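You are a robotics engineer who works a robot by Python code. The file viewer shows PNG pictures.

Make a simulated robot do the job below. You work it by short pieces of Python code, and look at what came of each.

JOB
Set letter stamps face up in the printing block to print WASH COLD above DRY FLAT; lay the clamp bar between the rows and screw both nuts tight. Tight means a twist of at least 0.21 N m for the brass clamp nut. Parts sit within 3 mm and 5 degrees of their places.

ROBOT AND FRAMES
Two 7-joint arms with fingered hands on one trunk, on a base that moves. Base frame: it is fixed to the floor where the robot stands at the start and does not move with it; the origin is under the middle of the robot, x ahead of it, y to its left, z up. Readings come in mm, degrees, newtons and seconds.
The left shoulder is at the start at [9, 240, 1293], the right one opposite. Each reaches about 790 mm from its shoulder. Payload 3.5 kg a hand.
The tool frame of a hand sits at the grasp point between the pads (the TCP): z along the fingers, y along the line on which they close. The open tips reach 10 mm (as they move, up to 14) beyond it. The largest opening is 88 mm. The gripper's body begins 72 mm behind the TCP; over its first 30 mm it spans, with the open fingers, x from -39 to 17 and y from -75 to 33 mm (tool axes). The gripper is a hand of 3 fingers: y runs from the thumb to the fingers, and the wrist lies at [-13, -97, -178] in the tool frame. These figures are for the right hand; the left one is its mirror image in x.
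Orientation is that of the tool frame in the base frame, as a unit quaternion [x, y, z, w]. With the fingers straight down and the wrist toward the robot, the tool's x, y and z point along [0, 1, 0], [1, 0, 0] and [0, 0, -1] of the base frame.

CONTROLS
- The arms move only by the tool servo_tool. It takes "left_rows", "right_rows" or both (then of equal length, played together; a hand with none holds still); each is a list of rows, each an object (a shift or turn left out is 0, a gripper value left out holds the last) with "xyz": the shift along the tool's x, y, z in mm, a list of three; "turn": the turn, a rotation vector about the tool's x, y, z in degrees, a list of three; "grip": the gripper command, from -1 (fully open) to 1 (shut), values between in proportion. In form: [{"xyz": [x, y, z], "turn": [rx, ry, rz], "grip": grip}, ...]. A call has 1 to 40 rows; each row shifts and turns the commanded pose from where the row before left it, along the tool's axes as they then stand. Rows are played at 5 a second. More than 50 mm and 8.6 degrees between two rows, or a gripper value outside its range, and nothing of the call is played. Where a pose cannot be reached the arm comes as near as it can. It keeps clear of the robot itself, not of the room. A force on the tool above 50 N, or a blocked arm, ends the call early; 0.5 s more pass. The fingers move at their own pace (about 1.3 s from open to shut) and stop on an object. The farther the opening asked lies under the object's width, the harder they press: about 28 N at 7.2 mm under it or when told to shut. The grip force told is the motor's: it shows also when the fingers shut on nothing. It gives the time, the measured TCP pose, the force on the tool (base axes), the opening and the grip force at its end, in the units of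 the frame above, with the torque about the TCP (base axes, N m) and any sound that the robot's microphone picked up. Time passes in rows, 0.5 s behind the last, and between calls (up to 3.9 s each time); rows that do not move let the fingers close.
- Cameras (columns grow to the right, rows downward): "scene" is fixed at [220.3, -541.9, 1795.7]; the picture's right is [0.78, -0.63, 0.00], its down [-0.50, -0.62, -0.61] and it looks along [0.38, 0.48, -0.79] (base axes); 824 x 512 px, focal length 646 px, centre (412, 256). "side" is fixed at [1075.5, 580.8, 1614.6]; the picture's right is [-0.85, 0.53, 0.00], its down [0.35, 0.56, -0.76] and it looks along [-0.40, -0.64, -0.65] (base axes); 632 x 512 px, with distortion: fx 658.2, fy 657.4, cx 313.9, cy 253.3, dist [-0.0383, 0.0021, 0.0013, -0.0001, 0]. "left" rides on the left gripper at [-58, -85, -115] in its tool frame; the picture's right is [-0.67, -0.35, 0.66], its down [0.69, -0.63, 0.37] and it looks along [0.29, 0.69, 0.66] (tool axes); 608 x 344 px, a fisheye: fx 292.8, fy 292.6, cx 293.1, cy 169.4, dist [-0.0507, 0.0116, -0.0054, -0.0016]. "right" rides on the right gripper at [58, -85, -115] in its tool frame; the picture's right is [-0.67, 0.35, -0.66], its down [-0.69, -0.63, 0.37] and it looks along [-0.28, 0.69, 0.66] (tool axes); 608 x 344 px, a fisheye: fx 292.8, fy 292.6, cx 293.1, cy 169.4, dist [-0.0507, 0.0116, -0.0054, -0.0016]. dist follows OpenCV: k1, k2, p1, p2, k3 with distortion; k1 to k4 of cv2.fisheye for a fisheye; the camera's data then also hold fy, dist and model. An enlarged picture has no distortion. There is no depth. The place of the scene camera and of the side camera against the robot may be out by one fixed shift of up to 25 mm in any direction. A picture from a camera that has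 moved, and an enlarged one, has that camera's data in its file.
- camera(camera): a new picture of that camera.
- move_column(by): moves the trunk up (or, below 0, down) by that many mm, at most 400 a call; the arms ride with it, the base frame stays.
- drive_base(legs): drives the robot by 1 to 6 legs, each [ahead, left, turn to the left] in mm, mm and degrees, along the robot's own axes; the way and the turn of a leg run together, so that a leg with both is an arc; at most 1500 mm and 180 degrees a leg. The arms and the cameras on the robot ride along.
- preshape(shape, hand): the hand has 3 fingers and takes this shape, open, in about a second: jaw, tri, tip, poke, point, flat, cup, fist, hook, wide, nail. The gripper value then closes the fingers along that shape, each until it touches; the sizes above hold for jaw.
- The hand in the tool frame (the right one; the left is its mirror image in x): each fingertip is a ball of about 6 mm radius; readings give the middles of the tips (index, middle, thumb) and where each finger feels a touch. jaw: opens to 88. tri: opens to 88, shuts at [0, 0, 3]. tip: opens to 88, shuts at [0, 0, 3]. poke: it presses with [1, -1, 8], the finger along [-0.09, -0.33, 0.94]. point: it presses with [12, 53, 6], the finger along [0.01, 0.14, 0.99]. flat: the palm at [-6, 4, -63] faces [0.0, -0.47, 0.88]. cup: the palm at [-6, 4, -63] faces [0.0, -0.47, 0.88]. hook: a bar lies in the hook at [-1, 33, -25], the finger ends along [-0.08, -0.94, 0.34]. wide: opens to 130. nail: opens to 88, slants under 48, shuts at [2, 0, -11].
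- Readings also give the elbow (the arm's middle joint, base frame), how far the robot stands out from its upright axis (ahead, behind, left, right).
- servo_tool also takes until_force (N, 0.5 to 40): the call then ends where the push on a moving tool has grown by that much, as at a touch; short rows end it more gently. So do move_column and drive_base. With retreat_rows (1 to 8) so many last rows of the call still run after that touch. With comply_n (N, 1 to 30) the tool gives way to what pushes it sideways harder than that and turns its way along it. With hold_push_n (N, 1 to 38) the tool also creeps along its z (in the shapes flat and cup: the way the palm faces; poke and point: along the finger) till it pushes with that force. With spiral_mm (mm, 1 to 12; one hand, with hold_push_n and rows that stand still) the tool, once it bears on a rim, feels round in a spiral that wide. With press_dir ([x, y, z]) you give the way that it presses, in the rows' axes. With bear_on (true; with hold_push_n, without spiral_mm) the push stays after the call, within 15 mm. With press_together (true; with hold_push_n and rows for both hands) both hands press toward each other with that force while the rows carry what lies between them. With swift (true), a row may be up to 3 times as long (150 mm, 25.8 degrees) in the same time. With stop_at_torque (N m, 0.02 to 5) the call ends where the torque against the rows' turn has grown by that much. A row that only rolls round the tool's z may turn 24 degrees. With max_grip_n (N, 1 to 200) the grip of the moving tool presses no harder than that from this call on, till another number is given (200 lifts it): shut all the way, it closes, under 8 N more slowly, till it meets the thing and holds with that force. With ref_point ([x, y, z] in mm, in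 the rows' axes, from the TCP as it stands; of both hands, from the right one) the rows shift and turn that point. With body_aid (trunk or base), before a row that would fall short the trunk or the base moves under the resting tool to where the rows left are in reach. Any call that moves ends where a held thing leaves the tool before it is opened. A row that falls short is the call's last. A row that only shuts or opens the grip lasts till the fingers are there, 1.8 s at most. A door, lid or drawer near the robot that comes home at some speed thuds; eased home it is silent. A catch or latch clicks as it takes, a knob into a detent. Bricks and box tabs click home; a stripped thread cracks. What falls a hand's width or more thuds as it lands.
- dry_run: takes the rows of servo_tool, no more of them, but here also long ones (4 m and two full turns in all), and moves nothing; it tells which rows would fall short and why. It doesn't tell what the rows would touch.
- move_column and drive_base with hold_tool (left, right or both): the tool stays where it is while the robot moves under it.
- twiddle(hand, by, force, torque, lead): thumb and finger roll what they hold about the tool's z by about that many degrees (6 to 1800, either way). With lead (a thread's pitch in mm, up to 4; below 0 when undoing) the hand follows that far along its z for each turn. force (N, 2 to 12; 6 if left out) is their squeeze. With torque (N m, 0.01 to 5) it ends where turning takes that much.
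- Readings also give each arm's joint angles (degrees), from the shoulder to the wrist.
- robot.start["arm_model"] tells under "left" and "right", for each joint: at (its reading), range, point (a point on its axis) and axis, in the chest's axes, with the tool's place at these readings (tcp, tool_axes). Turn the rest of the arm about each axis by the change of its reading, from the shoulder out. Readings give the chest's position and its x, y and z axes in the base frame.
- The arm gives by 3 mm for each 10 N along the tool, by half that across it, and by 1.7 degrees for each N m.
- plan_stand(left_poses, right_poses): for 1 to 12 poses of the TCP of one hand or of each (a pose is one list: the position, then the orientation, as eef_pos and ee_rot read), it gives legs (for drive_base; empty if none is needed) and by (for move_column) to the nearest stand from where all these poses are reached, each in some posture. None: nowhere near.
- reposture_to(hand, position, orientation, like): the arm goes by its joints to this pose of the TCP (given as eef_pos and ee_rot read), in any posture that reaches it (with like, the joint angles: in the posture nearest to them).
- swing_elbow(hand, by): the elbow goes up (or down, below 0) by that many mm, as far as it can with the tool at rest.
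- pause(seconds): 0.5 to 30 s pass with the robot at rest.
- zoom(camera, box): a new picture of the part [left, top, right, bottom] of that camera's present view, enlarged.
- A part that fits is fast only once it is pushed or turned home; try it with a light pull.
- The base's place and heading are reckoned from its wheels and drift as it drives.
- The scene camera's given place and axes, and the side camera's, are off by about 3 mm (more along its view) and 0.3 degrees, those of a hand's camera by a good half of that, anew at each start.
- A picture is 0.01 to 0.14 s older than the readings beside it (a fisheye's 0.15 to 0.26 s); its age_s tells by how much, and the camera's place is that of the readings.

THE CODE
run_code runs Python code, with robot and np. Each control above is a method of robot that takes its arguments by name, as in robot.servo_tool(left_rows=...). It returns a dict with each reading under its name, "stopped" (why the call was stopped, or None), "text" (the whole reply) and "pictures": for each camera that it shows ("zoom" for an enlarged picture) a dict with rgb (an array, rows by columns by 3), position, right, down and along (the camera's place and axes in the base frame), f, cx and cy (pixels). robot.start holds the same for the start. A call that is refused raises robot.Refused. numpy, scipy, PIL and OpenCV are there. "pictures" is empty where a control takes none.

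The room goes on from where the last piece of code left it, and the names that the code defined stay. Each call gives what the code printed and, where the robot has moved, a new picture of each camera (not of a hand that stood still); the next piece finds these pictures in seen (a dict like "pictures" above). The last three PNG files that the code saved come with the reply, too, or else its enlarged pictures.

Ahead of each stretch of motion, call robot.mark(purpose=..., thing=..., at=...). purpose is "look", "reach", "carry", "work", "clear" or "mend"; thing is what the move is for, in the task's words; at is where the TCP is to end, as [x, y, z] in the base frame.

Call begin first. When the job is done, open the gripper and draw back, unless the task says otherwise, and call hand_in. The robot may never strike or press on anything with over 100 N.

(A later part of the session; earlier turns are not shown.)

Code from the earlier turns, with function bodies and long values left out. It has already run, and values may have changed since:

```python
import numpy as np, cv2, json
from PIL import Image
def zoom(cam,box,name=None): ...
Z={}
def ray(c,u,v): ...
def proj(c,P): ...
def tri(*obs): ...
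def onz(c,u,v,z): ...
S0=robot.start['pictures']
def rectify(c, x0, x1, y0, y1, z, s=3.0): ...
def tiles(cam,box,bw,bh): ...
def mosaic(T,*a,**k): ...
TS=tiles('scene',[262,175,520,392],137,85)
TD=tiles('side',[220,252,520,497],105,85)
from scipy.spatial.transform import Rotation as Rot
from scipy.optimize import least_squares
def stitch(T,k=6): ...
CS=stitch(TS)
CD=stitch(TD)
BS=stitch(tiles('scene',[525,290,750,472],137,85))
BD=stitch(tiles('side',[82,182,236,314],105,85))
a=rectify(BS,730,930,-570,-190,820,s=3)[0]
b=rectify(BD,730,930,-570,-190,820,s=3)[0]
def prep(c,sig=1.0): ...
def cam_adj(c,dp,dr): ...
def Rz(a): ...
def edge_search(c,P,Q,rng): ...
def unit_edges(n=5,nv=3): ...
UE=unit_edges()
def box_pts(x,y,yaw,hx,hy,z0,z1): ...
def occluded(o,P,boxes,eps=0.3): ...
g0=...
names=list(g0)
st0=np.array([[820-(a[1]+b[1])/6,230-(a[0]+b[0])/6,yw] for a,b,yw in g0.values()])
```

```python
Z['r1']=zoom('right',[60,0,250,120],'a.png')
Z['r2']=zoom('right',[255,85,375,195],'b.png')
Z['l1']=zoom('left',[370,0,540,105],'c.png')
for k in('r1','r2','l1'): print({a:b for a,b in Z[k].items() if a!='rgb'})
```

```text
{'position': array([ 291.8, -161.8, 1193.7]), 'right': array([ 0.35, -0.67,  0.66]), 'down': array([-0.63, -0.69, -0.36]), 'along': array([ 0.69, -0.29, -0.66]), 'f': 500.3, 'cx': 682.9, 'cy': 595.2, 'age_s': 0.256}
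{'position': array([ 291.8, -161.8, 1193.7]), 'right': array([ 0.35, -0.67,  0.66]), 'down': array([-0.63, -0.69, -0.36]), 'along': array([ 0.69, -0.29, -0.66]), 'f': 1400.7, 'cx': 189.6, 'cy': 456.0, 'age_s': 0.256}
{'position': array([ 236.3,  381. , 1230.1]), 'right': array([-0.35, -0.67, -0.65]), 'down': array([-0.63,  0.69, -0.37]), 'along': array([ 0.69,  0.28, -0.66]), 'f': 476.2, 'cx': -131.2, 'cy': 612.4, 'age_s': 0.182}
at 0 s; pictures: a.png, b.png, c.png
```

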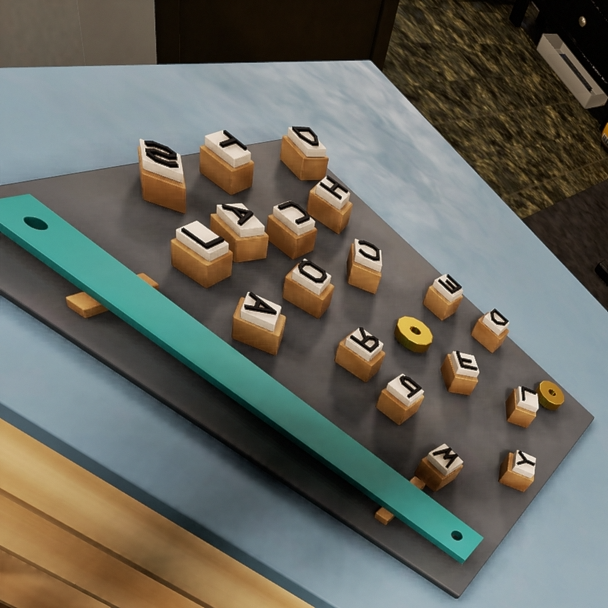

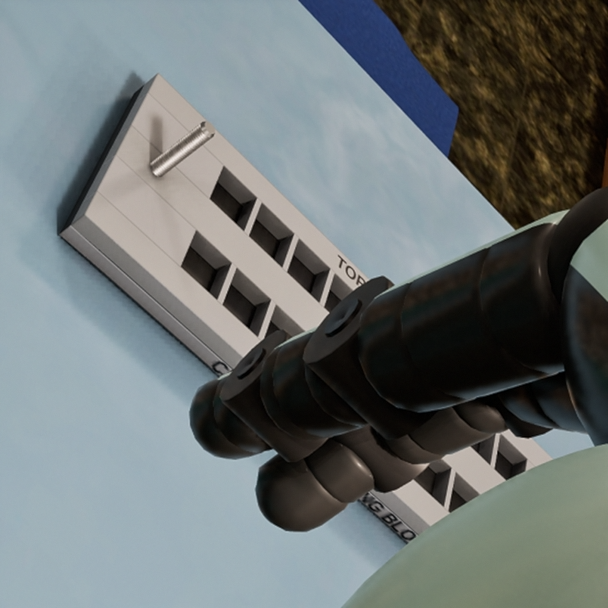

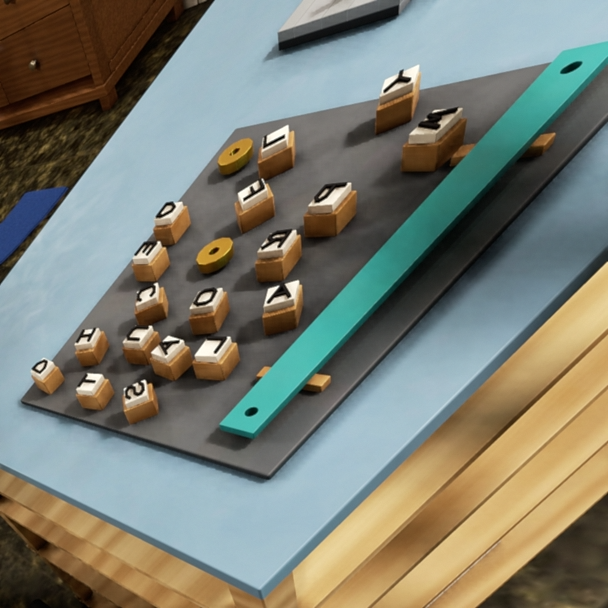

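```python
def px_from_rect(c,u,v,x1,y1,z,s=3): return proj(c,np.array([x1-(v+.5)/s,y1-(u+.5)/s,z]))
def o_s(u,v): return ('scene',CS,*px_from_rect(CS,u,v,820,230,840))
def o_d(u,v): return ('side',CD,*px_from_rect(CD,u,v,820,230,840))
def b_s(u,v): return ('scene',BS,*px_from_rect(BS,u,v,930,-190,820))
def b_d(u,v): return ('side',BD,*px_from_rect(BD,u,v-600,930,-190,820))
OBS={
'nut1':[o_s(596,436),o_d(538,378),('right',Z['r1'],414,330.5),('left',Z['l1'],214,251)],
'nut2':[o_s(911.5,187),o_d(853,131),('right',Z['r1'],552.5,392.5),('left',Z['l1'],235.5,152)],
'holeL':[o_s(212,935),o_d(161,877),('right',Z['r1'],36,222.5),('left',Z['l1'],251,411.5)],
'holeR':[o_s(1061,830),o_d(1006.5,774),('right',Z['r1'],457,535.5),('left',Z['l1'],571.5,67)],
'bFL':[b_s(64,209),b_d(72,802),('right',Z['r2'],158,73)],
'bNL':[b_s(105,537),b_d(114,1129),('right',Z['r2'],73,224),('left',Z['l1'],398,0)][:3],
'bFR':[b_s(1044,84),b_d(1053,676)],
'bNR':[b_s(1086,410),b_d(1095,1001)],
's1':[b_s(217,241),b_d(226,833),('right',Z['r2'],223,166)],
's2':[b_s(247,468),b_d(255,1061),('right',Z['r2'],181,265)],
'postL':[b_s(109,300),b_d(268,995),('right',Z['r2'],208,128)],
}
def run_ba(OBS,sig_h=1.0):
    keys=list(OBS); P0=np.array([tri(*[o[1:] for o in OBS[k][:2]])[0] for k in keys])
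    cams=['scene','side','right','left']
    def un(x):
        sh=x[:3];A={c:(x[3+6*i:6+6*i]+(sh if i<2 else 0),x[6+6*i:9+6*i]) for i,c in enumerate(cams)}
        return sh,A,x[27:].reshape(-1,3)
    def f(x):
        sh,A,P=un(x);r=[sh/15]
        for i,c in enumerate(cams):
            r+= [x[3+6*i:6+6*i]/(2.5 if i<2 else 1.3),x[6+6*i:9+6*i]/(0.2 if i<2 else 0.11)]
        for k,p in zip(keys,P):
            for cn,c,u,v in OBS[k]:
                r.append((proj(cam_adj(c,*A[cn]),p)-[u,v])/(1.5 if cn in('scene','side') else sig_h))
        return np.concatenate(r)
    s=least_squares(f,np.r_[np.zeros(27),P0.ravel()])
    sh,A,P=un(s.x)
    return sh,A,dict(zip(keys,P)),s
sh,ADJ,PT,s=run_ba(OBS,0.7)
print(sh);print(ADJ);print(PT);print(s.fun[27:].reshape(-1,2).T)
print(np.sqrt(np.diag(np.linalg.inv(s.jac.T@s.jac)))[27:33])
```

```text
[-9.54 -2.84 -2.81]
{'scene': (array([-9.47, -3.15, -3.52]), array([-0.04, -0.04, -0.07])), 'side': (array([-9.89, -2.61, -2.18]), array([ 0.04, -0.02, -0.1 ])), 'right': (array([ 0.03, -0.09,  0.61]), array([-0.02,  0.05,  0.03])), 'left': (array([ 0.04,  0.11, -0.59]), array([ 0.03, -0.  ,  0.01]))}
{'nut1': array([674.53,  37.05, 819.5 ]), 'nut2': array([758.81, -70.39, 819.76]), 'holeL': array([505.39, 166.44, 820.65]), 'holeR': array([ 540.28, -121.56,  821.15]), 'bFL': array([ 851.67, -216.08,  817.42]), 'bNL': array([ 741.26, -230.16,  813.18]), 'bFR': array([ 893.03, -542.87,  816.93]), 'bNR': array([ 784.53, -556.77,  816.7 ]), 's1': array([ 841.1 , -267.23,  817.4 ]), 's2': array([ 765.51, -276.73,  818.11]), 'postL': array([ 799.52, -242.41,  853.04])}
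[[-0.21  0.09  0.7   0.43  0.15 -0.36 -1.58 -0.25  0.61  0.05 -0.45  0.11  0.57 -0.53 -1.42 -0.13 -0.04 -0.67 -0.84 -2.38  2.71  5.06 -0.1  -0.13  0.11  0.15
   0.5  -0.19 -0.87  0.24 -1.17 -1.55  0.57  0.11 -0.67]
 [-0.26  0.03 -0.03  0.45  0.02 -0.08  0.16 -0.67 -0.54 -0.02  0.41 -0.08  0.   -1.01  0.03  0.27 -0.84 -0.79  0.54  6.3   4.66 -3.62  0.05 -0.06 -0.04  0.06
  -0.72 -0.71  0.38 -2.32 -1.54  1.55 -1.64 -0.51  0.97]]
[1.57 1.24 1.6  1.75 1.34 1.65]
at 0 s; pictures: none, as the robot has not moved
```

```python
OBS['bNL']=OBS['bNL'][:2]
sh,ADJ,PT,s=run_ba(OBS,0.7); print(sh,ADJ,PT)
def fixed(c,name): return cam_adj(c,*ADJ[name])
cS,cD,bS,bD=fixed(CS,'scene'),fixed(CD,'side'),fixed(BS,'scene'),fixed(BD,'side')
st=st0.copy(); st[:,:2]+=[-9.6,-3.2]
dims=np.array([12,10.5,10,9,808.,829.,835.])  # body hx (letter up), hy, pad hx, hy, z0,z1,z2
def stamp_boxes(p,d): return [(p[0],p[1],p[2],d[0],d[1],d[4],d[5]),(p[0],p[1],p[2],d[2],d[3],d[5],d[6])]
def vis_mask(c,b,allb,skip_bottom=False):
    P,T,N1,N2=box_pts(*b);v=c['position']-P
    m=((v*N1).sum(1)>0)|((v*N2).sum(1)>0)
    m&=~occluded(np.array(c['position']),P,allb)
    return m
def draw_boxes(c,boxes,name=None,allb=None,crop=None,scale=1):
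    im=c['rgb'].copy()
    if scale!=1: im=cv2.resize(im,None,fx=scale,fy=scale,interpolation=cv2.INTER_CUBIC)
    for b in boxes:
        P,T,_,_=box_pts(*b);m=vis_mask(c,b,allb or boxes)
        for u,v in proj(c,P[m]):
            if np.isfinite(u) and abs(u)<1e4 and abs(v)<1e4: cv2.circle(im,(int(round(((u+.5)*scale-.5)*4)),int(round(((v+.5)*scale-.5)*4))),5,(255,0,0),-1,cv2.LINE_AA,2)
    if crop: im=im[crop[1]:crop[3],crop[0]:crop[2]]
    if name: Image.fromarray(im).save(name)
    return im
def fit_stamps(cams,st,dims,rngs):
    for rng in rngs:
        allb=[b for p in st for b in stamp_boxes(p,dims)]
        data=[]
        for i,p in enumerate(st):
            for j,b in enumerate(stamp_boxes(p,dims)):
                P,T,_,_=box_pts(*b)
                for ci,c in enumerate(cams):
                    m=vis_mask(c,b,allb); idx=np.where(m)[0]
                    tg,n,ok=edge_search(c,P[idx],P[idx]+T[idx],rng)
                    data.append((i,j,ci,idx[ok],tg[ok],n[ok]))
        def f(x):
            S=x[7:].reshape(-1,3);d=x[:7];r=[]
            PP={(i,j):box_pts(*stamp_boxes(S[i],d)[j])[0] for i in range(len(S)) for j in(0,1)}
            for i,j,ci,idx,tg,n in data:
                r.append(((proj(cams[ci],PP[i,j][idx])-tg)*n).sum(1))
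            return np.concatenate(r)
        s=least_squares(f,np.r_[dims,st.ravel()],loss='cauchy',f_scale=max(0.7,rng/5),max_nfev=8)
        dims=s.x[:7];st=s.x[7:].reshape(-1,3)
        print(rng,dims,np.median(np.abs(s.fun)))
    return st,dims
st,dims=fit_stamps([cS,cD],st,dims,[9,7,5,4,3])
allb=[b for p in st for b in stamp_boxes(p,dims)]
draw_boxes(cS,allb,'a.png',crop=(230,30,1300,1020));draw_boxes(cD,allb,'b.png',crop=(330,130,1480,1380))
for n_,p in zip(names,st): print(n_,p)
```

```text
[-7.7  -2.13 -2.04] {'scene': (array([-7.38, -2.72, -1.96]), array([-0.09,  0.02, -0.02])), 'side': (array([-8.23, -1.6 , -2.17]), array([-0.  ,  0.08, -0.06])), 'right': (array([-0.18,  0.06,  0.24]), array([ 0.03, -0.01, -0.02])), 'left': (array([ 0.24, -0.05, -0.22]), array([ 0.01, -0.02,  0.03]))} {'nut1': array([674.91,  36.98, 820.21]), 'nut2': array([759.3 , -70.43, 820.47]), 'holeL': array([505.63, 166.27, 821.47]), 'holeR': array([ 540.69, -121.62,  822.03]), 'bFL': array([ 852.24, -216.12,  817.69]), 'bNL': array([ 743.08, -229.77,  817.91]), 'bFR': array([ 893.95, -542.64,  818.1 ]), 'bNR': array([ 785.45, -556.62,  818.06]), 's1': array([ 841.69, -267.28,  817.65]), 's2': array([ 766.03, -276.76,  818.33]), 'postL': array([ 800.1 , -242.46,  853.25])}
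9 [ 12.55  10.57   9.41   9.7  805.87 828.15 835.32] 0.8940431651155274
7 [ 12.66  10.6    9.35   9.8  805.89 827.97 835.25] 0.5815999646808041
5 [ 12.67  10.64   9.35   9.84 805.94 827.93 835.23] 0.45771807201512604
4 [ 12.68  10.66   9.36   9.88 805.96 827.93 835.22] 0.3975925363785077
3 [ 12.66  10.69   9.37   9.89 805.96 827.96 835.22] 0.35476828590588505
D1 [732.8  207.54 178.52]
H [710.85 160.29 -66.45]
C [686.8  102.1   44.58]
T [656.65 201.85  15.06]
U [654.75 142.47 191.43]
S [600.75 193.11  52.45]
A1 [613.03 145.54  -1.32]
O [622.62  94.85  20.68]
L1 [574.18 133.89  14.25]
A2 [563.41  78.13 -55.21]
R [610.06  34.24 -74.98]
P [605.25  -9.87   7.76]
W [580.82 -71.2  179.81]
Y [ 641.62 -111.67  122.33]
F [ 678.88  -11.56 -124.33]
L2 [ 708.41  -65.83 -139.12]
D2 [756.34  12.14 101.17]
E [737.38  57.07   8.34]
at 0 s; pictures: a.png, b.png
```

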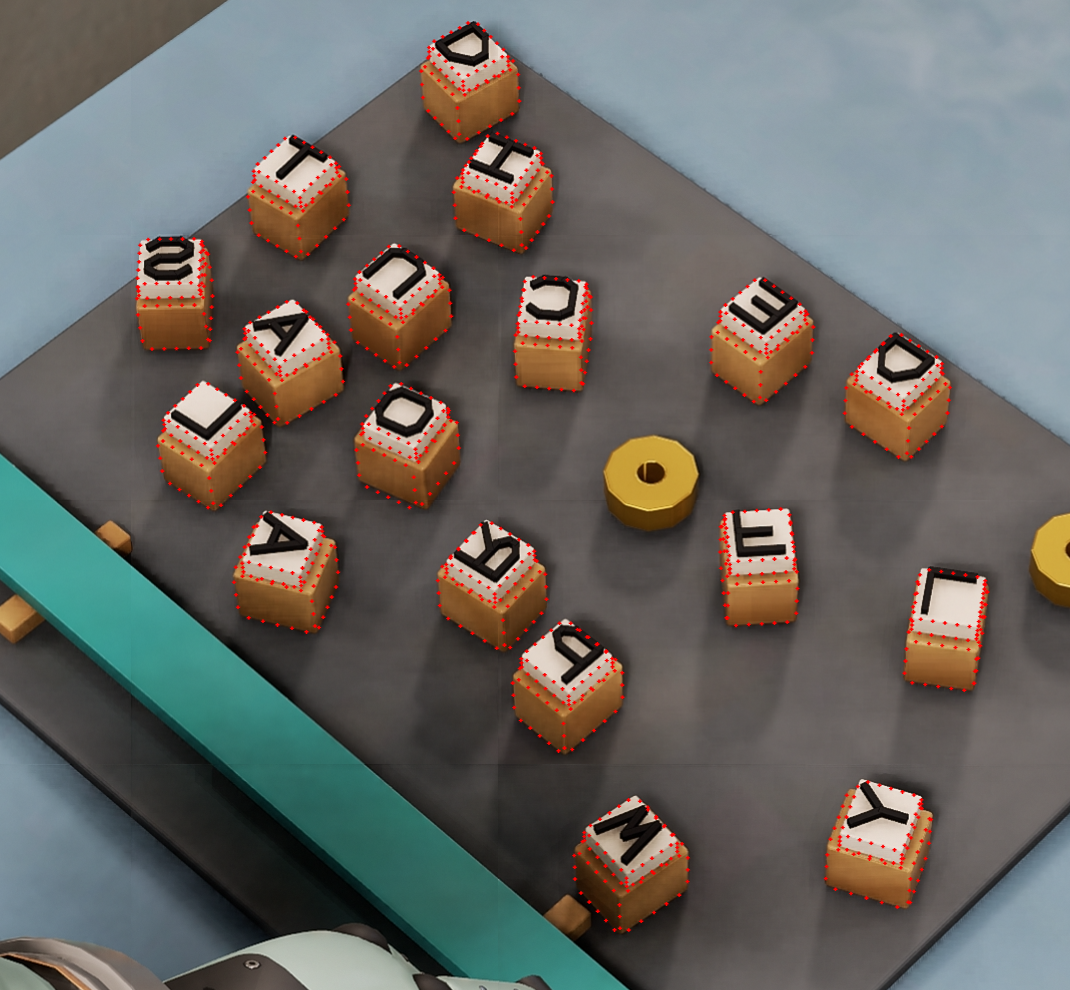

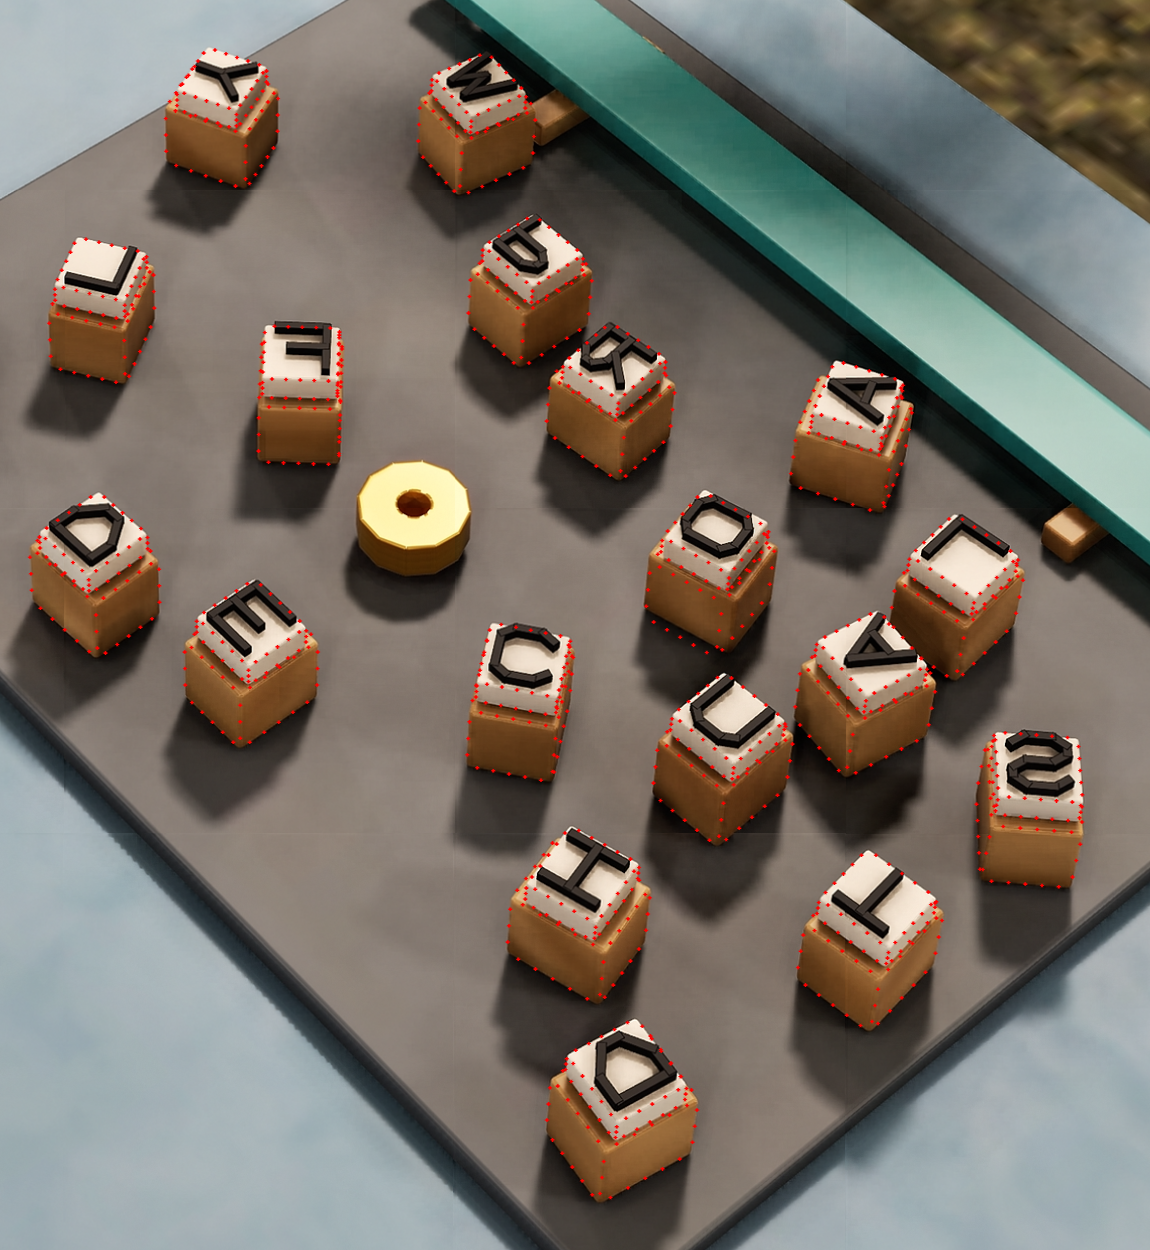

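```python
st[names.index('O'),2]=-69.3
st,dims=fit_stamps([cS,cD],st,dims,[6,4,3])
ST={n:p.copy() for n,p in zip(names,st)}
print(ST['O'])
# block model: local u = up (far), v = left
def sock_list(b):
    # b: x,y,yaw,z,pitch,rowhalf,hu,hv,Hu,Hv
    out={}
    for k in range(9):
        if k!=4: out[('top',k)]=(b[5],(4-k)*b[4])
        if k not in(4,8): out[('bot',k)]=(-b[5],(4-k)*b[4])
    return out
def block_pts(b,outer=True):
    P=[];T=[]
    def rect(cu,cv,hu,hv,n):
        for s in(-1,1):
            for t in np.linspace(-.75,.75,n):
                P.append((cu+s*hu,cv+t*hv,0));T.append((0,1,0))
                P.append((cu+t*hu,cv+s*hv,0));T.append((1,0,0))
    for cu,cv in sock_list(b).values(): rect(cu,cv,b[6],b[7],5)
    if outer: rect(0,0,b[8],b[9],14)
    R=Rz(b[2]);return np.array(P)@R.T+[b[0],b[1],b[3]],np.array(T,float)@R.T
blk=np.array([818.7,-386.3,7.35,818,26,25,13.3,11.4,55,164.7])
for rng in(6,4,3,3):
    P,T=block_pts(blk);D=[(c,)+edge_search(c,P,P+T,rng) for c in(bS,bD)]
    def f(x):
        P,_=block_pts(x);return np.concatenate([((proj(c,P)-tg)*n).sum(1)[ok] for c,tg,n,ok in D])
    s=least_squares(f,blk,loss='cauchy',f_scale=0.7);blk=s.x;print(blk,np.median(np.abs(s.fun)))
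def draw_pts(c,P,name=None,col=(255,0,0),im=None):
    im=c['rgb'].copy() if im is None else im
    for u,v in proj(c,P):
        if abs(u)<1e4 and abs(v)<1e4: cv2.circle(im,(int(round(u*4)),int(round(v*4))),5,col,-1,cv2.LINE_AA,2)
    if name: Image.fromarray(im).save(name)
    return im
draw_pts(bS,block_pts(blk)[0],'a.png')
# letters turned upright and mirrored: they must read normally
def face(c,p,z=837,h=14,s=5):
    g=(np.arange(2*h*s)+.5)/s-h
    U,V=np.meshgrid(-g,g,indexing='ij')   # v to the right => mirrored
    P=np.stack([U,V,np.zeros_like(U)],-1)@Rz(p[2]).T+[p[0],p[1],z]
    uv=proj(c,P).astype(np.float32);return cv2.remap(c['rgb'],uv[...,0],uv[...,1],cv2.INTER_LINEAR)
rows=[np.hstack([face(c,ST[n]) for n in names[i:i+9]]) for i in(0,9) for c in(cS,cD)]
Image.fromarray(np.vstack(rows)).save('b.png');print(names)
```

```text
6 [ 12.69  10.65   9.37   9.87 805.96 827.94 835.23] 0.4916667092683574
4 [ 12.69  10.66   9.37   9.9  805.95 827.94 835.22] 0.40352583791526553
3 [ 12.67  10.67   9.37   9.9  805.96 827.95 835.23] 0.3526045128324081
[622.11  94.44 -66.81]
[ 818.53 -386.      7.33  818.14   25.99   24.99   13.33   11.32   54.98  164.89] 0.15557080807266482
[ 818.53 -386.01    7.33  818.14   25.99   24.99   13.34   11.32   54.97  164.85] 0.1611469872499534
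[ 818.53 -386.01    7.33  818.15   25.99   24.99   13.33   11.32   54.96  164.85] 0.1563689713903575
[ 818.53 -386.      7.33  818.15   25.99   24.99   13.33   11.32   54.97  164.86] 0.14824250172721198
['D1', 'H', 'C', 'T', 'U', 'S', 'A1', 'O', 'L1', 'A2', 'R', 'P', 'W', 'Y', 'F', 'L2', 'D2', 'E']
at 0 s; pictures: a.png, b.png
```

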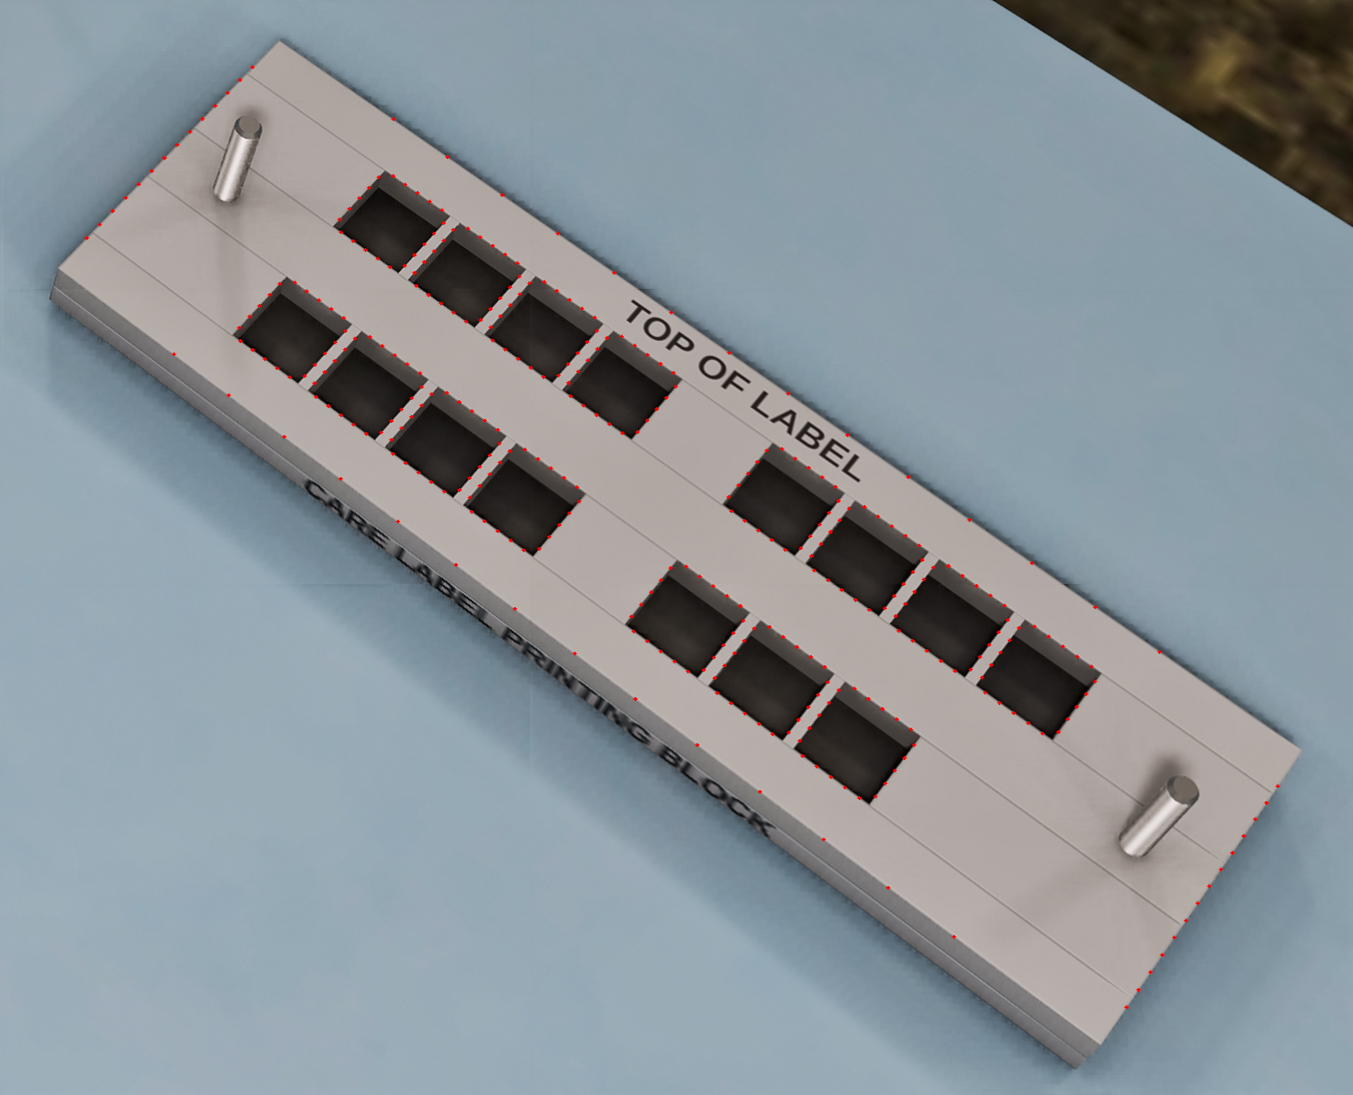

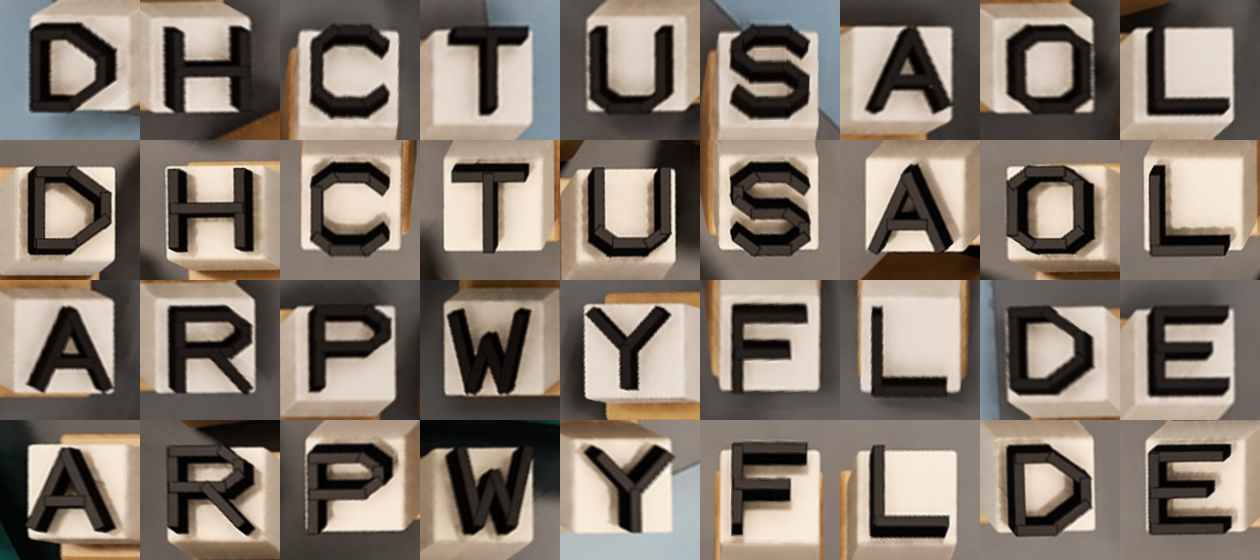

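```python
AM=robot.start['arm_model']
def rotm(ax,a):
    x,y,z=ax;c,s=np.cos(a),np.sin(a);C=1-c
    return np.array([[c+x*x*C,x*y*C-z*s,x*z*C+y*s],[y*x*C+z*s,c+y*y*C,y*z*C-x*s],[z*x*C-y*s,z*y*C+x*s,c+z*z*C]])
class Arm:
    def __init__(s,h):
        m=AM[h];s.at=np.array(m['at']);s.rg=np.array(m['range']);s.pt=np.array(m['point']);s.ax=np.array(m['axis']);s.ax/=np.linalg.norm(s.ax,axis=1,keepdims=True)
        s.tcp=np.array(m['tcp']);U,_,V=np.linalg.svd(np.array(m['tool_axes']).T);s.R0=U@V
    def fk(s,q):
        R=np.eye(3);t=np.zeros(3);pts=[];axs=[]
        for i in range(7):
            pts.append(R@s.pt[i]+t);axs.append(R@s.ax[i])
            Ri=rotm(s.ax[i],np.radians(q[i]-s.at[i]));t=t+R@(s.pt[i]-Ri@s.pt[i]);R=R@Ri
        return R@s.tcp+t,R@s.R0,np.array(pts),np.array(axs)
    def ik(s,p,Rt,q0,it=60,margin=4,qref=None,k=0.0):
        q=np.array(q0,float);lo=s.rg[:,0]+margin;hi=s.rg[:,1]-margin
        for _ in range(it):
            P,R,pts,axs=s.fk(q)
            e=np.r_[p-P,Rot.from_matrix(Rt@R.T).as_rotvec()*200]
            if np.linalg.norm(e)<0.05: break
            J=np.vstack([np.cross(axs,P-pts).T,axs.T*200])
            free=np.ones(7,bool)
            for _ in range(3):
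                Jf=J*free
                dq=Jf.T@np.linalg.solve(Jf@Jf.T+25*np.eye(6),e)
                bad=((q<=lo+1e-6)&(dq<0))|((q>=hi-1e-6)&(dq>0))
                if not (bad&free).any(): break
                free&=~bad
            dq=np.degrees(dq);m=np.abs(dq).max()
            if m>15:dq*=15/m
            q=np.clip(q+dq,lo,hi)
        return q,np.linalg.norm(e)
AR=Arm('right');AL=Arm('left')
def Rtool(yaw): return Rz(yaw)@np.array([[0,1,0],[1,0,0],[0,0,-1.]])
ch_p=np.array(robot.start['chest position']);ch_R=np.array(robot.start['chest axes']).T
for A,h in((AR,'right'),(AL,'left')):
    P,R,pts,axs=A.fk(robot.start[h+'_joint angles']);print(ch_R@P+ch_p,robot.start[h+'_eef_pos'],(pts@ch_R.T+ch_p)[3],robot.start[h+'_elbow'])
P,R,pts,axs=AR.fk(np.zeros(7));print(pts,axs,P,R,sep='\n')
def quat(R): return Rot.from_matrix(R).as_quat().tolist()
def pose(p,yaw): return [float(v) for v in p]+quat(Rtool(yaw))
def sockpos(row,k,b=None):
    b=blk if b is None else b
    u=b[5] if row=='top' else -b[5]
    return Rz(b[2])@np.array([u,(4-k)*b[4],0])+[b[0],b[1],b[3]]
ps=[pose([*sockpos('top',0)[:2],826],7),pose([*sockpos('top',8)[:2],826],7),pose([*ST['T'][:2],822],15),pose([*ST['H'][:2],822],-66),pose([*ST['L1'][:2],822],14)]
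for L in (ps[:2],ps[:3],ps):
    r=robot.plan_stand(right_poses=L);print(r['text'])
r=robot.plan_stand(left_poses=ps);print(r['text'])
```

```text
[ 374.8  -222.16 1081.24] [376.4, -222.2, 1079.0] [ 132.43 -191.43 1015.04] [133.5, -190.7, 1012.3]
[ 318.81  438.99 1116.24] [319.3, 440.3, 1114.2] [ -39.71  524.7  1201.41] [-37.0, 521.9, 1202.0]
[[  39.1  -174.7     0.9 ]
 [  39.05 -242.11    0.88]
 [  39.12 -241.99  -89.5 ]
 [  68.17 -241.66 -300.23]
 [  39.4  -241.53 -391.75]
 [  39.58 -241.32 -586.09]
 [  39.68 -241.29 -641.05]]
[[-0.   -0.96  0.29]
 [-1.   -0.   -0.  ]
 [ 0.    0.   -1.  ]
 [ 0.   -1.   -0.  ]
 [ 0.    0.   -1.  ]
 [ 0.   -0.87 -0.5 ]
 [ 0.    0.   -1.  ]]
[  10.13 -228.41 -786.47]
[[-0.   0.8 -0.6]
 [ 1.   0.   0. ]
 [ 0.  -0.6 -0.8]]
legs: [[150.0, -150.0, 0.0], [0.0, 0.0, 15.0]]
by: -300.0
legs: [[150.0, -75.0, 0.0], [0.0, 0.0, 15.0]]
by: -300.0
legs: [[150.0, 0.0, 0.0], [0.0, 0.0, 15.0]]
by: -300.0
legs: [[150.0, -225.0, 0.0], [0.0, 0.0, -60.0]]
by: -200.0
at 0 s; pictures: scene, side
```

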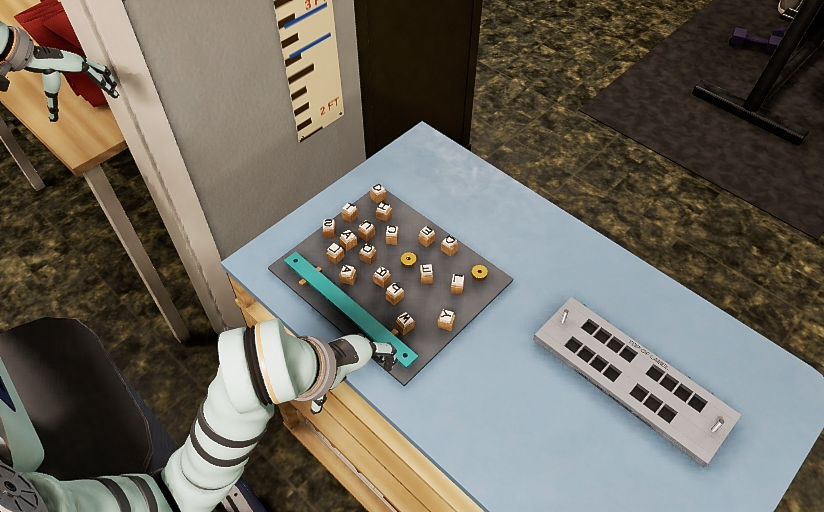

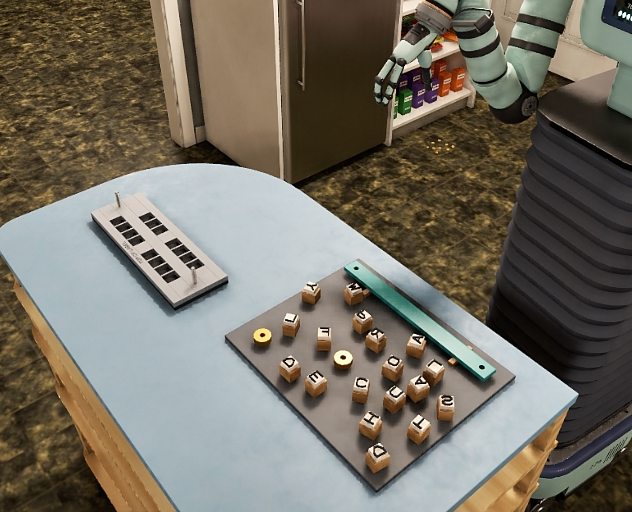

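```python
import time
t=time.time()
for z in(826,):
  for x in range(560,860,25):
    r=robot.plan_stand(right_poses=[pose([x,-240,z],0)])
    print(z,x,r['text'].replace('\n',' | '))
print(time.time()-t, r.keys())
zoom('scene',[0,300,300,512],'a.png');zoom('side',[470,330,632,512],'b.png');zoom('right',[0,200,120,344],'c.png')
```

```text
826 560 legs: [] | by: -100.0
826 585 legs: [] | by: -200.0
826 610 legs: [] | by: -200.0
826 635 legs: [] | by: -200.0
826 660 legs: [] | by: -300.0
826 685 legs: [] | by: -300.0
826 710 legs: [[75.0, 0.0, 0.0]] | by: -200.0
826 735 legs: [[75.0, 0.0, 0.0]] | by: -300.0
826 760 legs: [[75.0, 0.0, 0.0]] | by: -300.0
826 785 legs: [[150.0, 0.0, 0.0]] | by: -200.0
826 810 legs: [[150.0, 0.0, 0.0]] | by: -300.0
826 835 legs: [[150.0, 0.0, 0.0]] | by: -300.0
6.464889764785767 dict_keys(['stopped', 'text', 'legs', 'by', 'pictures'])
at 0 s; pictures: scene, side, a.png, b.png, c.png
```

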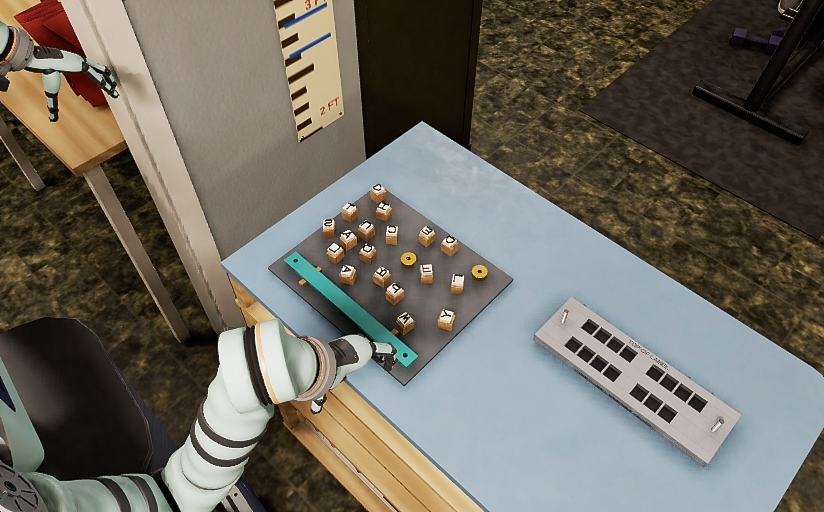

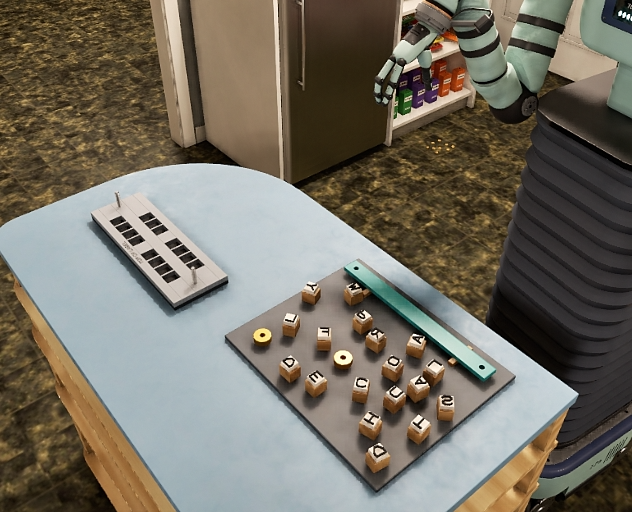

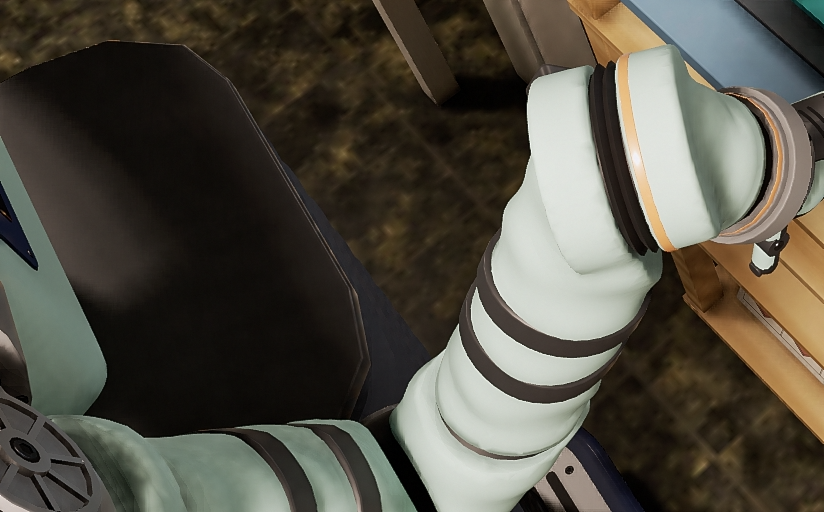

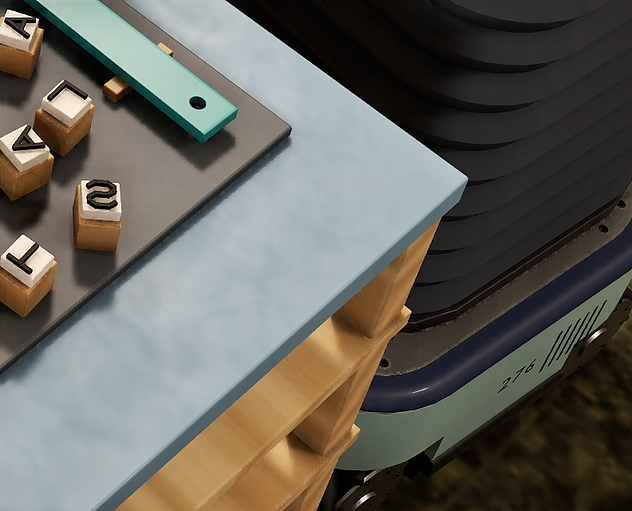

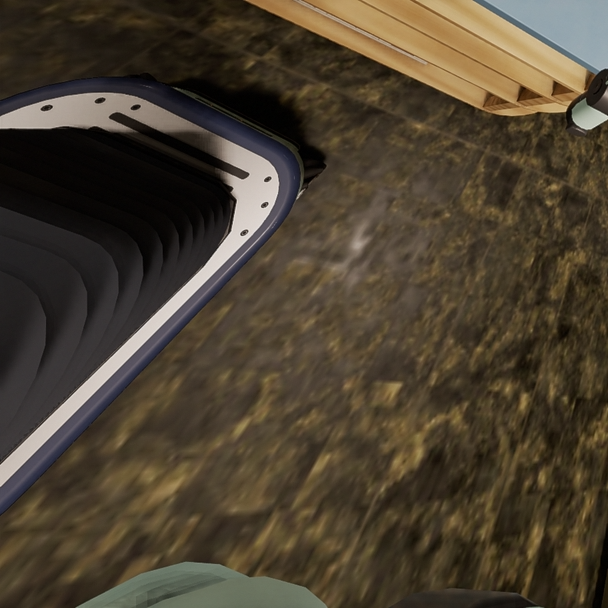

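```python
zr=zoom('right',[0,200,120,344]); zl=zoom('left',[520,150,608,300],'a.png'); zs=zoom('side',[470,330,632,512]); zc=zoom('scene',[0,300,300,512])
zs=fixed(zs,'side');zc=fixed(zc,'scene')
for h in(200,250,300,350):
    print(h)
    print(' right front',[onz(zr,u,v,h)[:2] for u,v in[(150,80),(230,115),(290,147),(303,180)]],'side',[onz(zr,u,v,h)[:2] for u,v in[(270,238),(130,385),(2,513)]])
    print(' side cam left',[onz(zs,u,v,h)[:2] for u,v in[(370,411),(430,402),(470,380),(630,262)]])
    print(' scene front',[onz(zc,u,v,h)[:2] for u,v in[(283,162),(430,355),(600,445),(640,510)]])
print('plate',tri((zc,110,41),(fixed(S0['side'],'side'),631,148))[0], [onz(zc,u,v,1090) for u,v in[(110,41),(185,45),(228,80),(358,290),(368,360),(355,415)]])
print([onz(fixed(S0['side'],'side'),u,v,1090) for u,v in[(539,112),(547,122),(600,140)]])
print('table',[onz(zs,u,v,z) for u,v,z in[(467,180,800),(410,313,700),(359,428,500)]], onz(fixed(S0['scene'],'scene'),222,262,800),onz(fixed(S0['scene'],'scene'),485,512,800))
print('table foot',[onz(zr,u,v,0) for u,v in[(500,115),(560,110),(250,2)]])
```

```text
200
 right front [array([225.5 , 127.02]), array([231.67,   2.4 ]), array([ 229.97, -112.29]), array([ 198.24, -174.72])] side [array([ 117.88, -206.1 ]), array([ -49.28, -207.28]), array([-146.78, -202.8 ])]
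 side cam left [array([171.05, 169.74]), array([121.04, 190.91]), array([ 75.43, 194.66]), array([-143.64,  189.78])]
 scene front [array([112.38, 617.24]), array([139.29, 305.49]), array([230.36, 111.48]), array([228.69,  30.94])]
250
 right front [array([228.83, 112.49]), array([234.7 ,  -5.86]), array([ 233.08, -114.78]), array([ 202.95, -174.07])] side [array([ 126.63, -203.87]), array([ -32.12, -204.99]), array([-124.72, -200.73])]
 side cam left [array([202.78, 184.23]), array([154.54, 204.66]), array([110.54, 208.28]), array([-100.77,  203.57])]
 scene front [array([115.54, 580.79]), array([141.6 , 278.82]), array([229.81,  90.9 ]), array([228.2 ,  12.88])]
300
 right front [array([232.17,  97.96]), array([237.73, -14.12]), array([ 236.19, -117.27]), array([ 207.65, -173.42])] side [array([ 135.38, -201.64]), array([ -14.95, -202.7 ]), array([-102.65, -198.67])]
 side cam left [array([234.51, 198.73]), array([188.04, 218.41]), array([145.65, 221.89]), array([-57.9 , 217.36])]
 scene front [array([118.69, 544.33]), array([143.91, 252.15]), array([229.27,  70.31]), array([227.7 ,  -5.17])]
350
 right front [array([235.5 ,  83.43]), array([240.75, -22.38]), array([ 239.3 , -119.76]), array([ 212.36, -172.77])] side [array([ 144.13, -199.41]), array([   2.21, -200.41]), array([ -80.58, -196.61])]
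 side cam left [array([266.23, 213.22]), array([221.53, 232.15]), array([180.76, 235.5 ]), array([-15.04, 231.14])]
 scene front [array([121.85, 507.88]), array([146.22, 225.48]), array([228.72,  49.73]), array([227.21, -23.23])]
plate [ 139.19   92.46 1066.61] [array([ 126.69,   94.06, 1090.  ]), array([ 156.65,   66.66, 1090.  ]), array([ 165.87,   31.71, 1090.  ]), array([ 168.3, -118.6, 1090. ]), array([ 157.03, -153.41, 1090.  ]), array([ 141.27, -173.49, 1090.  ])]
[array([ 248.81,  -38.98, 1090.  ]), array([ 262.35,   -9.12, 1090.  ]), array([ 233.6,   72.4, 1090. ])]
table [array([402.05, 273.6 , 800.  ]), array([422.08, 283.07, 700.  ]), array([376.99, 261.62, 500.  ])] [400.14 267.78 800.  ] [ 476.54 -392.28  800.  ]
table foot [array([ 505.93, -482.33,    0.  ]), array([ 628.27, -667.71,    0.  ]), array([409.02, 220.61,   0.  ])]
at 0 s; pictures: a.png
```

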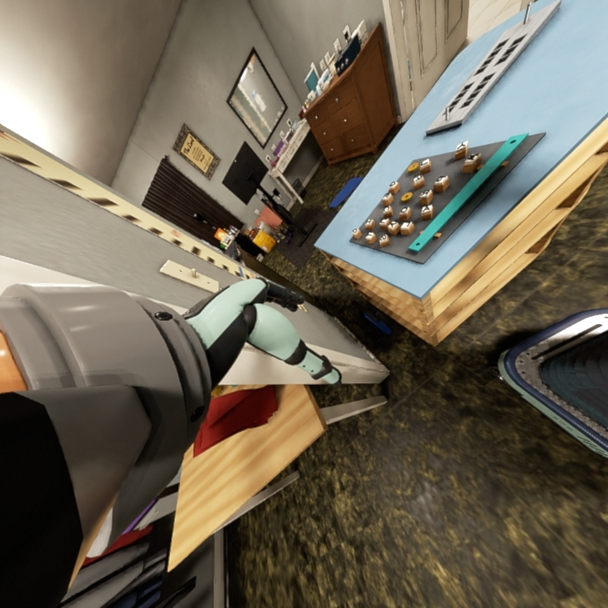

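```python
P0_,R0_,pts0,axs0=AR.fk(np.zeros(7))
J1p=pts0[0];J1a=axs0[0];S_=np.array([39.1,-242.0,0.9]);E_=np.array([68.1,-242.0,-300.2]);W_=np.array([39.1,-242.0,-586.1])
wt=R0_.T@(pts0[5]-P0_)
def rotv(ax,a):
    ax=np.asarray(ax,float);K=np.array([[0,-ax[2],ax[1]],[ax[2],0,-ax[0]],[-ax[1],ax[0],0]])
    return np.eye(3)+np.sin(a)[:,None,None]*K+(1-np.cos(a))[:,None,None]*(K@K)
def pk1(w,u,v):
    up=u-np.outer(u@w,w);vp=v-np.outer(v@w,w)
    return np.arctan2(np.cross(up,vp)@w,(up*vp).sum(1))
def pk2(w1,w2,u,v,sg):
    d=w1@w2;al=(d*(u@w2)-v@w1)/(d*d-1);be=(d*(v@w1)-u@w2)/(d*d-1);cr=np.cross(w1,w2)
    g2=((u*u).sum(1)-al**2-be**2-2*al*be*d)/(cr@cr);ok=g2>=0
    z=np.outer(al,w1)+np.outer(be,w2)+np.outer(sg*np.sqrt(np.maximum(g2,0)),cr)
    return pk1(w1,z,v),pk1(w2,u,z),ok
a2=np.array([-1.,0,0]);a3=np.array([0,0,-1.]);a4=np.array([0,-1.,0]);a6=np.array([0,-np.sqrt(.75),-.5])
Q1=np.radians(np.arange(-66,170.1,3))
def ik_all(p,Rt):
    w=p+Rt@wt;R1=rotv(J1a,Q1)
    wl=np.einsum('nji,j->ni',R1,w-J1p)+J1p-S_
    d=np.linalg.norm(wl,axis=1);l1=np.linalg.norm(E_-S_);l2=np.linalg.norm(W_-E_)
    c=(d*d-l1*l1-l2*l2)/(2*l1*l2);ok=np.abs(c)<=1
    off=np.arctan2(29,301.1)+np.arctan2(29,285.9)
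    q4=np.arccos(np.clip(c,-1,1))+off
    R4=rotv(a4,q4);u=R4@(W_-E_)+E_-S_
    out=[]
    for sg in(1,-1):
        q2,q3,o2=pk2(a2,a3,u,wl,sg)
        R3=R1@rotv(a2,q2)@rotv(a3,q3);RR=R3@R4
        Rw=np.swapaxes(RR,1,2)@(Rt@R0_.T)
        el=R3@(E_-S_)+R1@(S_-J1p)+J1p
        for s2 in(1,-1):
            q5,q6,o3=pk2(a3,a6,np.tile(a3,(len(Q1),1)),Rw@a3,s2)
            R7=np.swapaxes(rotv(a3,q5)@rotv(a6,q6),1,2)@Rw
            q7=pk1(a3,np.tile([1.,0,0],(len(Q1),1)),R7@np.array([1.,0,0]))
            q=np.degrees(np.stack([Q1,q2,q3,q4,q5,q6,q7],1));m=ok&o2&o3
            out.append(np.c_[q,el][m])
    o=np.vstack(out)
    mg=np.minimum(o[:,:7]-AR.rg[:,0],AR.rg[:,1]-o[:,:7])
    mg[:,3]=np.minimum(mg[:,3],o[:,3]-22)
    return o[:,:7],o[:,7:],mg.min(1)
P,R,_,_=AR.fk(AR.at);q,el,mg=ik_all(P,R);print(q[np.abs(q-AR.at).sum(1).argmin()],AR.at)
TY=7.33
def uv2w(u,v): return (Rz(TY)@[u,v,0])[:2]
def w2uv(p): return (Rz(-TY)@[p[0],p[1],0])[:2]
def stand(theta,vsh,dz,clear=25):
    t=np.radians(theta);s=185*np.cos(t)+170*abs(np.sin(t))+50
    u=430-clear-s; v=vsh+242*np.cos(t)-13*np.sin(t)
    b=uv2w(u,v);Rb=Rz(theta+TY)
    return dict(b=b,h=theta+TY,p=Rb@(ch_p-[-3.7,-3.6,0])+[b[0],b[1],dz],R=Rb@ch_R)
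def feas(sd,p,Rt,branch=-1,mgn=5):
    q,el,mg=ik_all(sd['R'].T@(np.array(p)-sd['p']),sd['R'].T@Rt)
    ez=(el@sd['R'].T+sd['p'])[:,2]
    m=(mg>mgn)&(ez>930)&(q[:,5]*branch>10)
    return q[m],mg[m]
locs={'D1':ST['D1'],'S':ST['S'],'W':ST['W'],'L2':ST['L2'],'t0':sockpos('top',0),'t8':sockpos('top',8),'b2':sockpos('bot',2),'b7':sockpos('bot',7)}
yaws=np.arange(-180,180,15)
def show(sd):
    for k,p in locs.items():
        print('  %-3s'%k,*[''.join('#' if len(feas(sd,[p[0],p[1],827],Rtool(y+TY),br)[0]) else '.' for y in yaws) for br in(-1,1)])
t=time.time()
for th,vs,dz in[(0,-300,-250),(45,-250,-150),(60,-250,-150),(75,-250,-100),(90,-250,-100),(90,-250,0)]:
    sd=stand(th,vs,dz);print(th,vs,dz,sd['b']);show(sd)
print(time.time()-t)
```

```text
[  18.     -0.66    4.73  139.55   73.95 -165.45   74.84] [  18.96   -8.64    8.61  139.56   63.87 -162.17   62.26]
0 -300 -250 [176.01 -35.84]
  D1  .............###........ .............###........
  S   .........############... .........############...
  W   ....#################### ########################
  L2  ....##################.. ....##################..
  t0  ......###########....... ......###########.......
  t8  .......######........... .......######...........
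  b2  ....##############...... ....##############......
  b7  .....##########......... .....##########.........
45 -250 -150 [114.36 -74.09]
  D1  .........###########.... .........###########....
  S   ##..#################### ##..####################
  W   ###########....######### ###########....#########
  L2  ######################## ########################
  t0  ...################..... ...################.....
  t8  ......########.......... ......########..........
  b2  .###################.... .###################....
  b7  ...#############........ ...#############........
60 -250 -150 [ 132.23 -124.4 ]
  D1  ........#############... ........#############...
  S   ###########.############ ###############.########
  W   #########.......######## #########.......########
  L2  ######################## ########################
  t0  .####################... .####################...
  t8  ....###########......... ....###########.........
  b2  ######################## ########################
  b7  ..###############....... ..###############.......
75 -250 -100 [ 167.25 -180.06]
  D1  .......###############.. .......###############..
  S   ######################## ########################
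  W   ##########.....######### ##########.....#########
  L2  ######################## ########################
  t0  ######################## ########################
  t8  ...#############........ ...#############........
  b2  ######################## ########################
  b7  ##################...... ##################......
90 -250 -100 [ 217.04 -237.25]
  D1  ......################## ......##################
  S   ######################## ########################
  W   #########........####### #########........#######
  L2  ######################## ########################
  t0  ######################## ########################
  t8  .################....... .################.......
  b2  ######################## ########################
  b7  ######################## ########################
90 -250 0 [ 217.04 -237.25]
  D1  ........##############.. ........##############..
  S   ######################## ########################
  W   ######################## ########################
  L2  ######################## ########################
  t0  ######################## ########################
  t8  ...############......... ...############.........
  b2  ######################## ########################
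  b7  .################....... .################.......
7.525449275970459
at 0 s; pictures: none, as the robot has not moved
```

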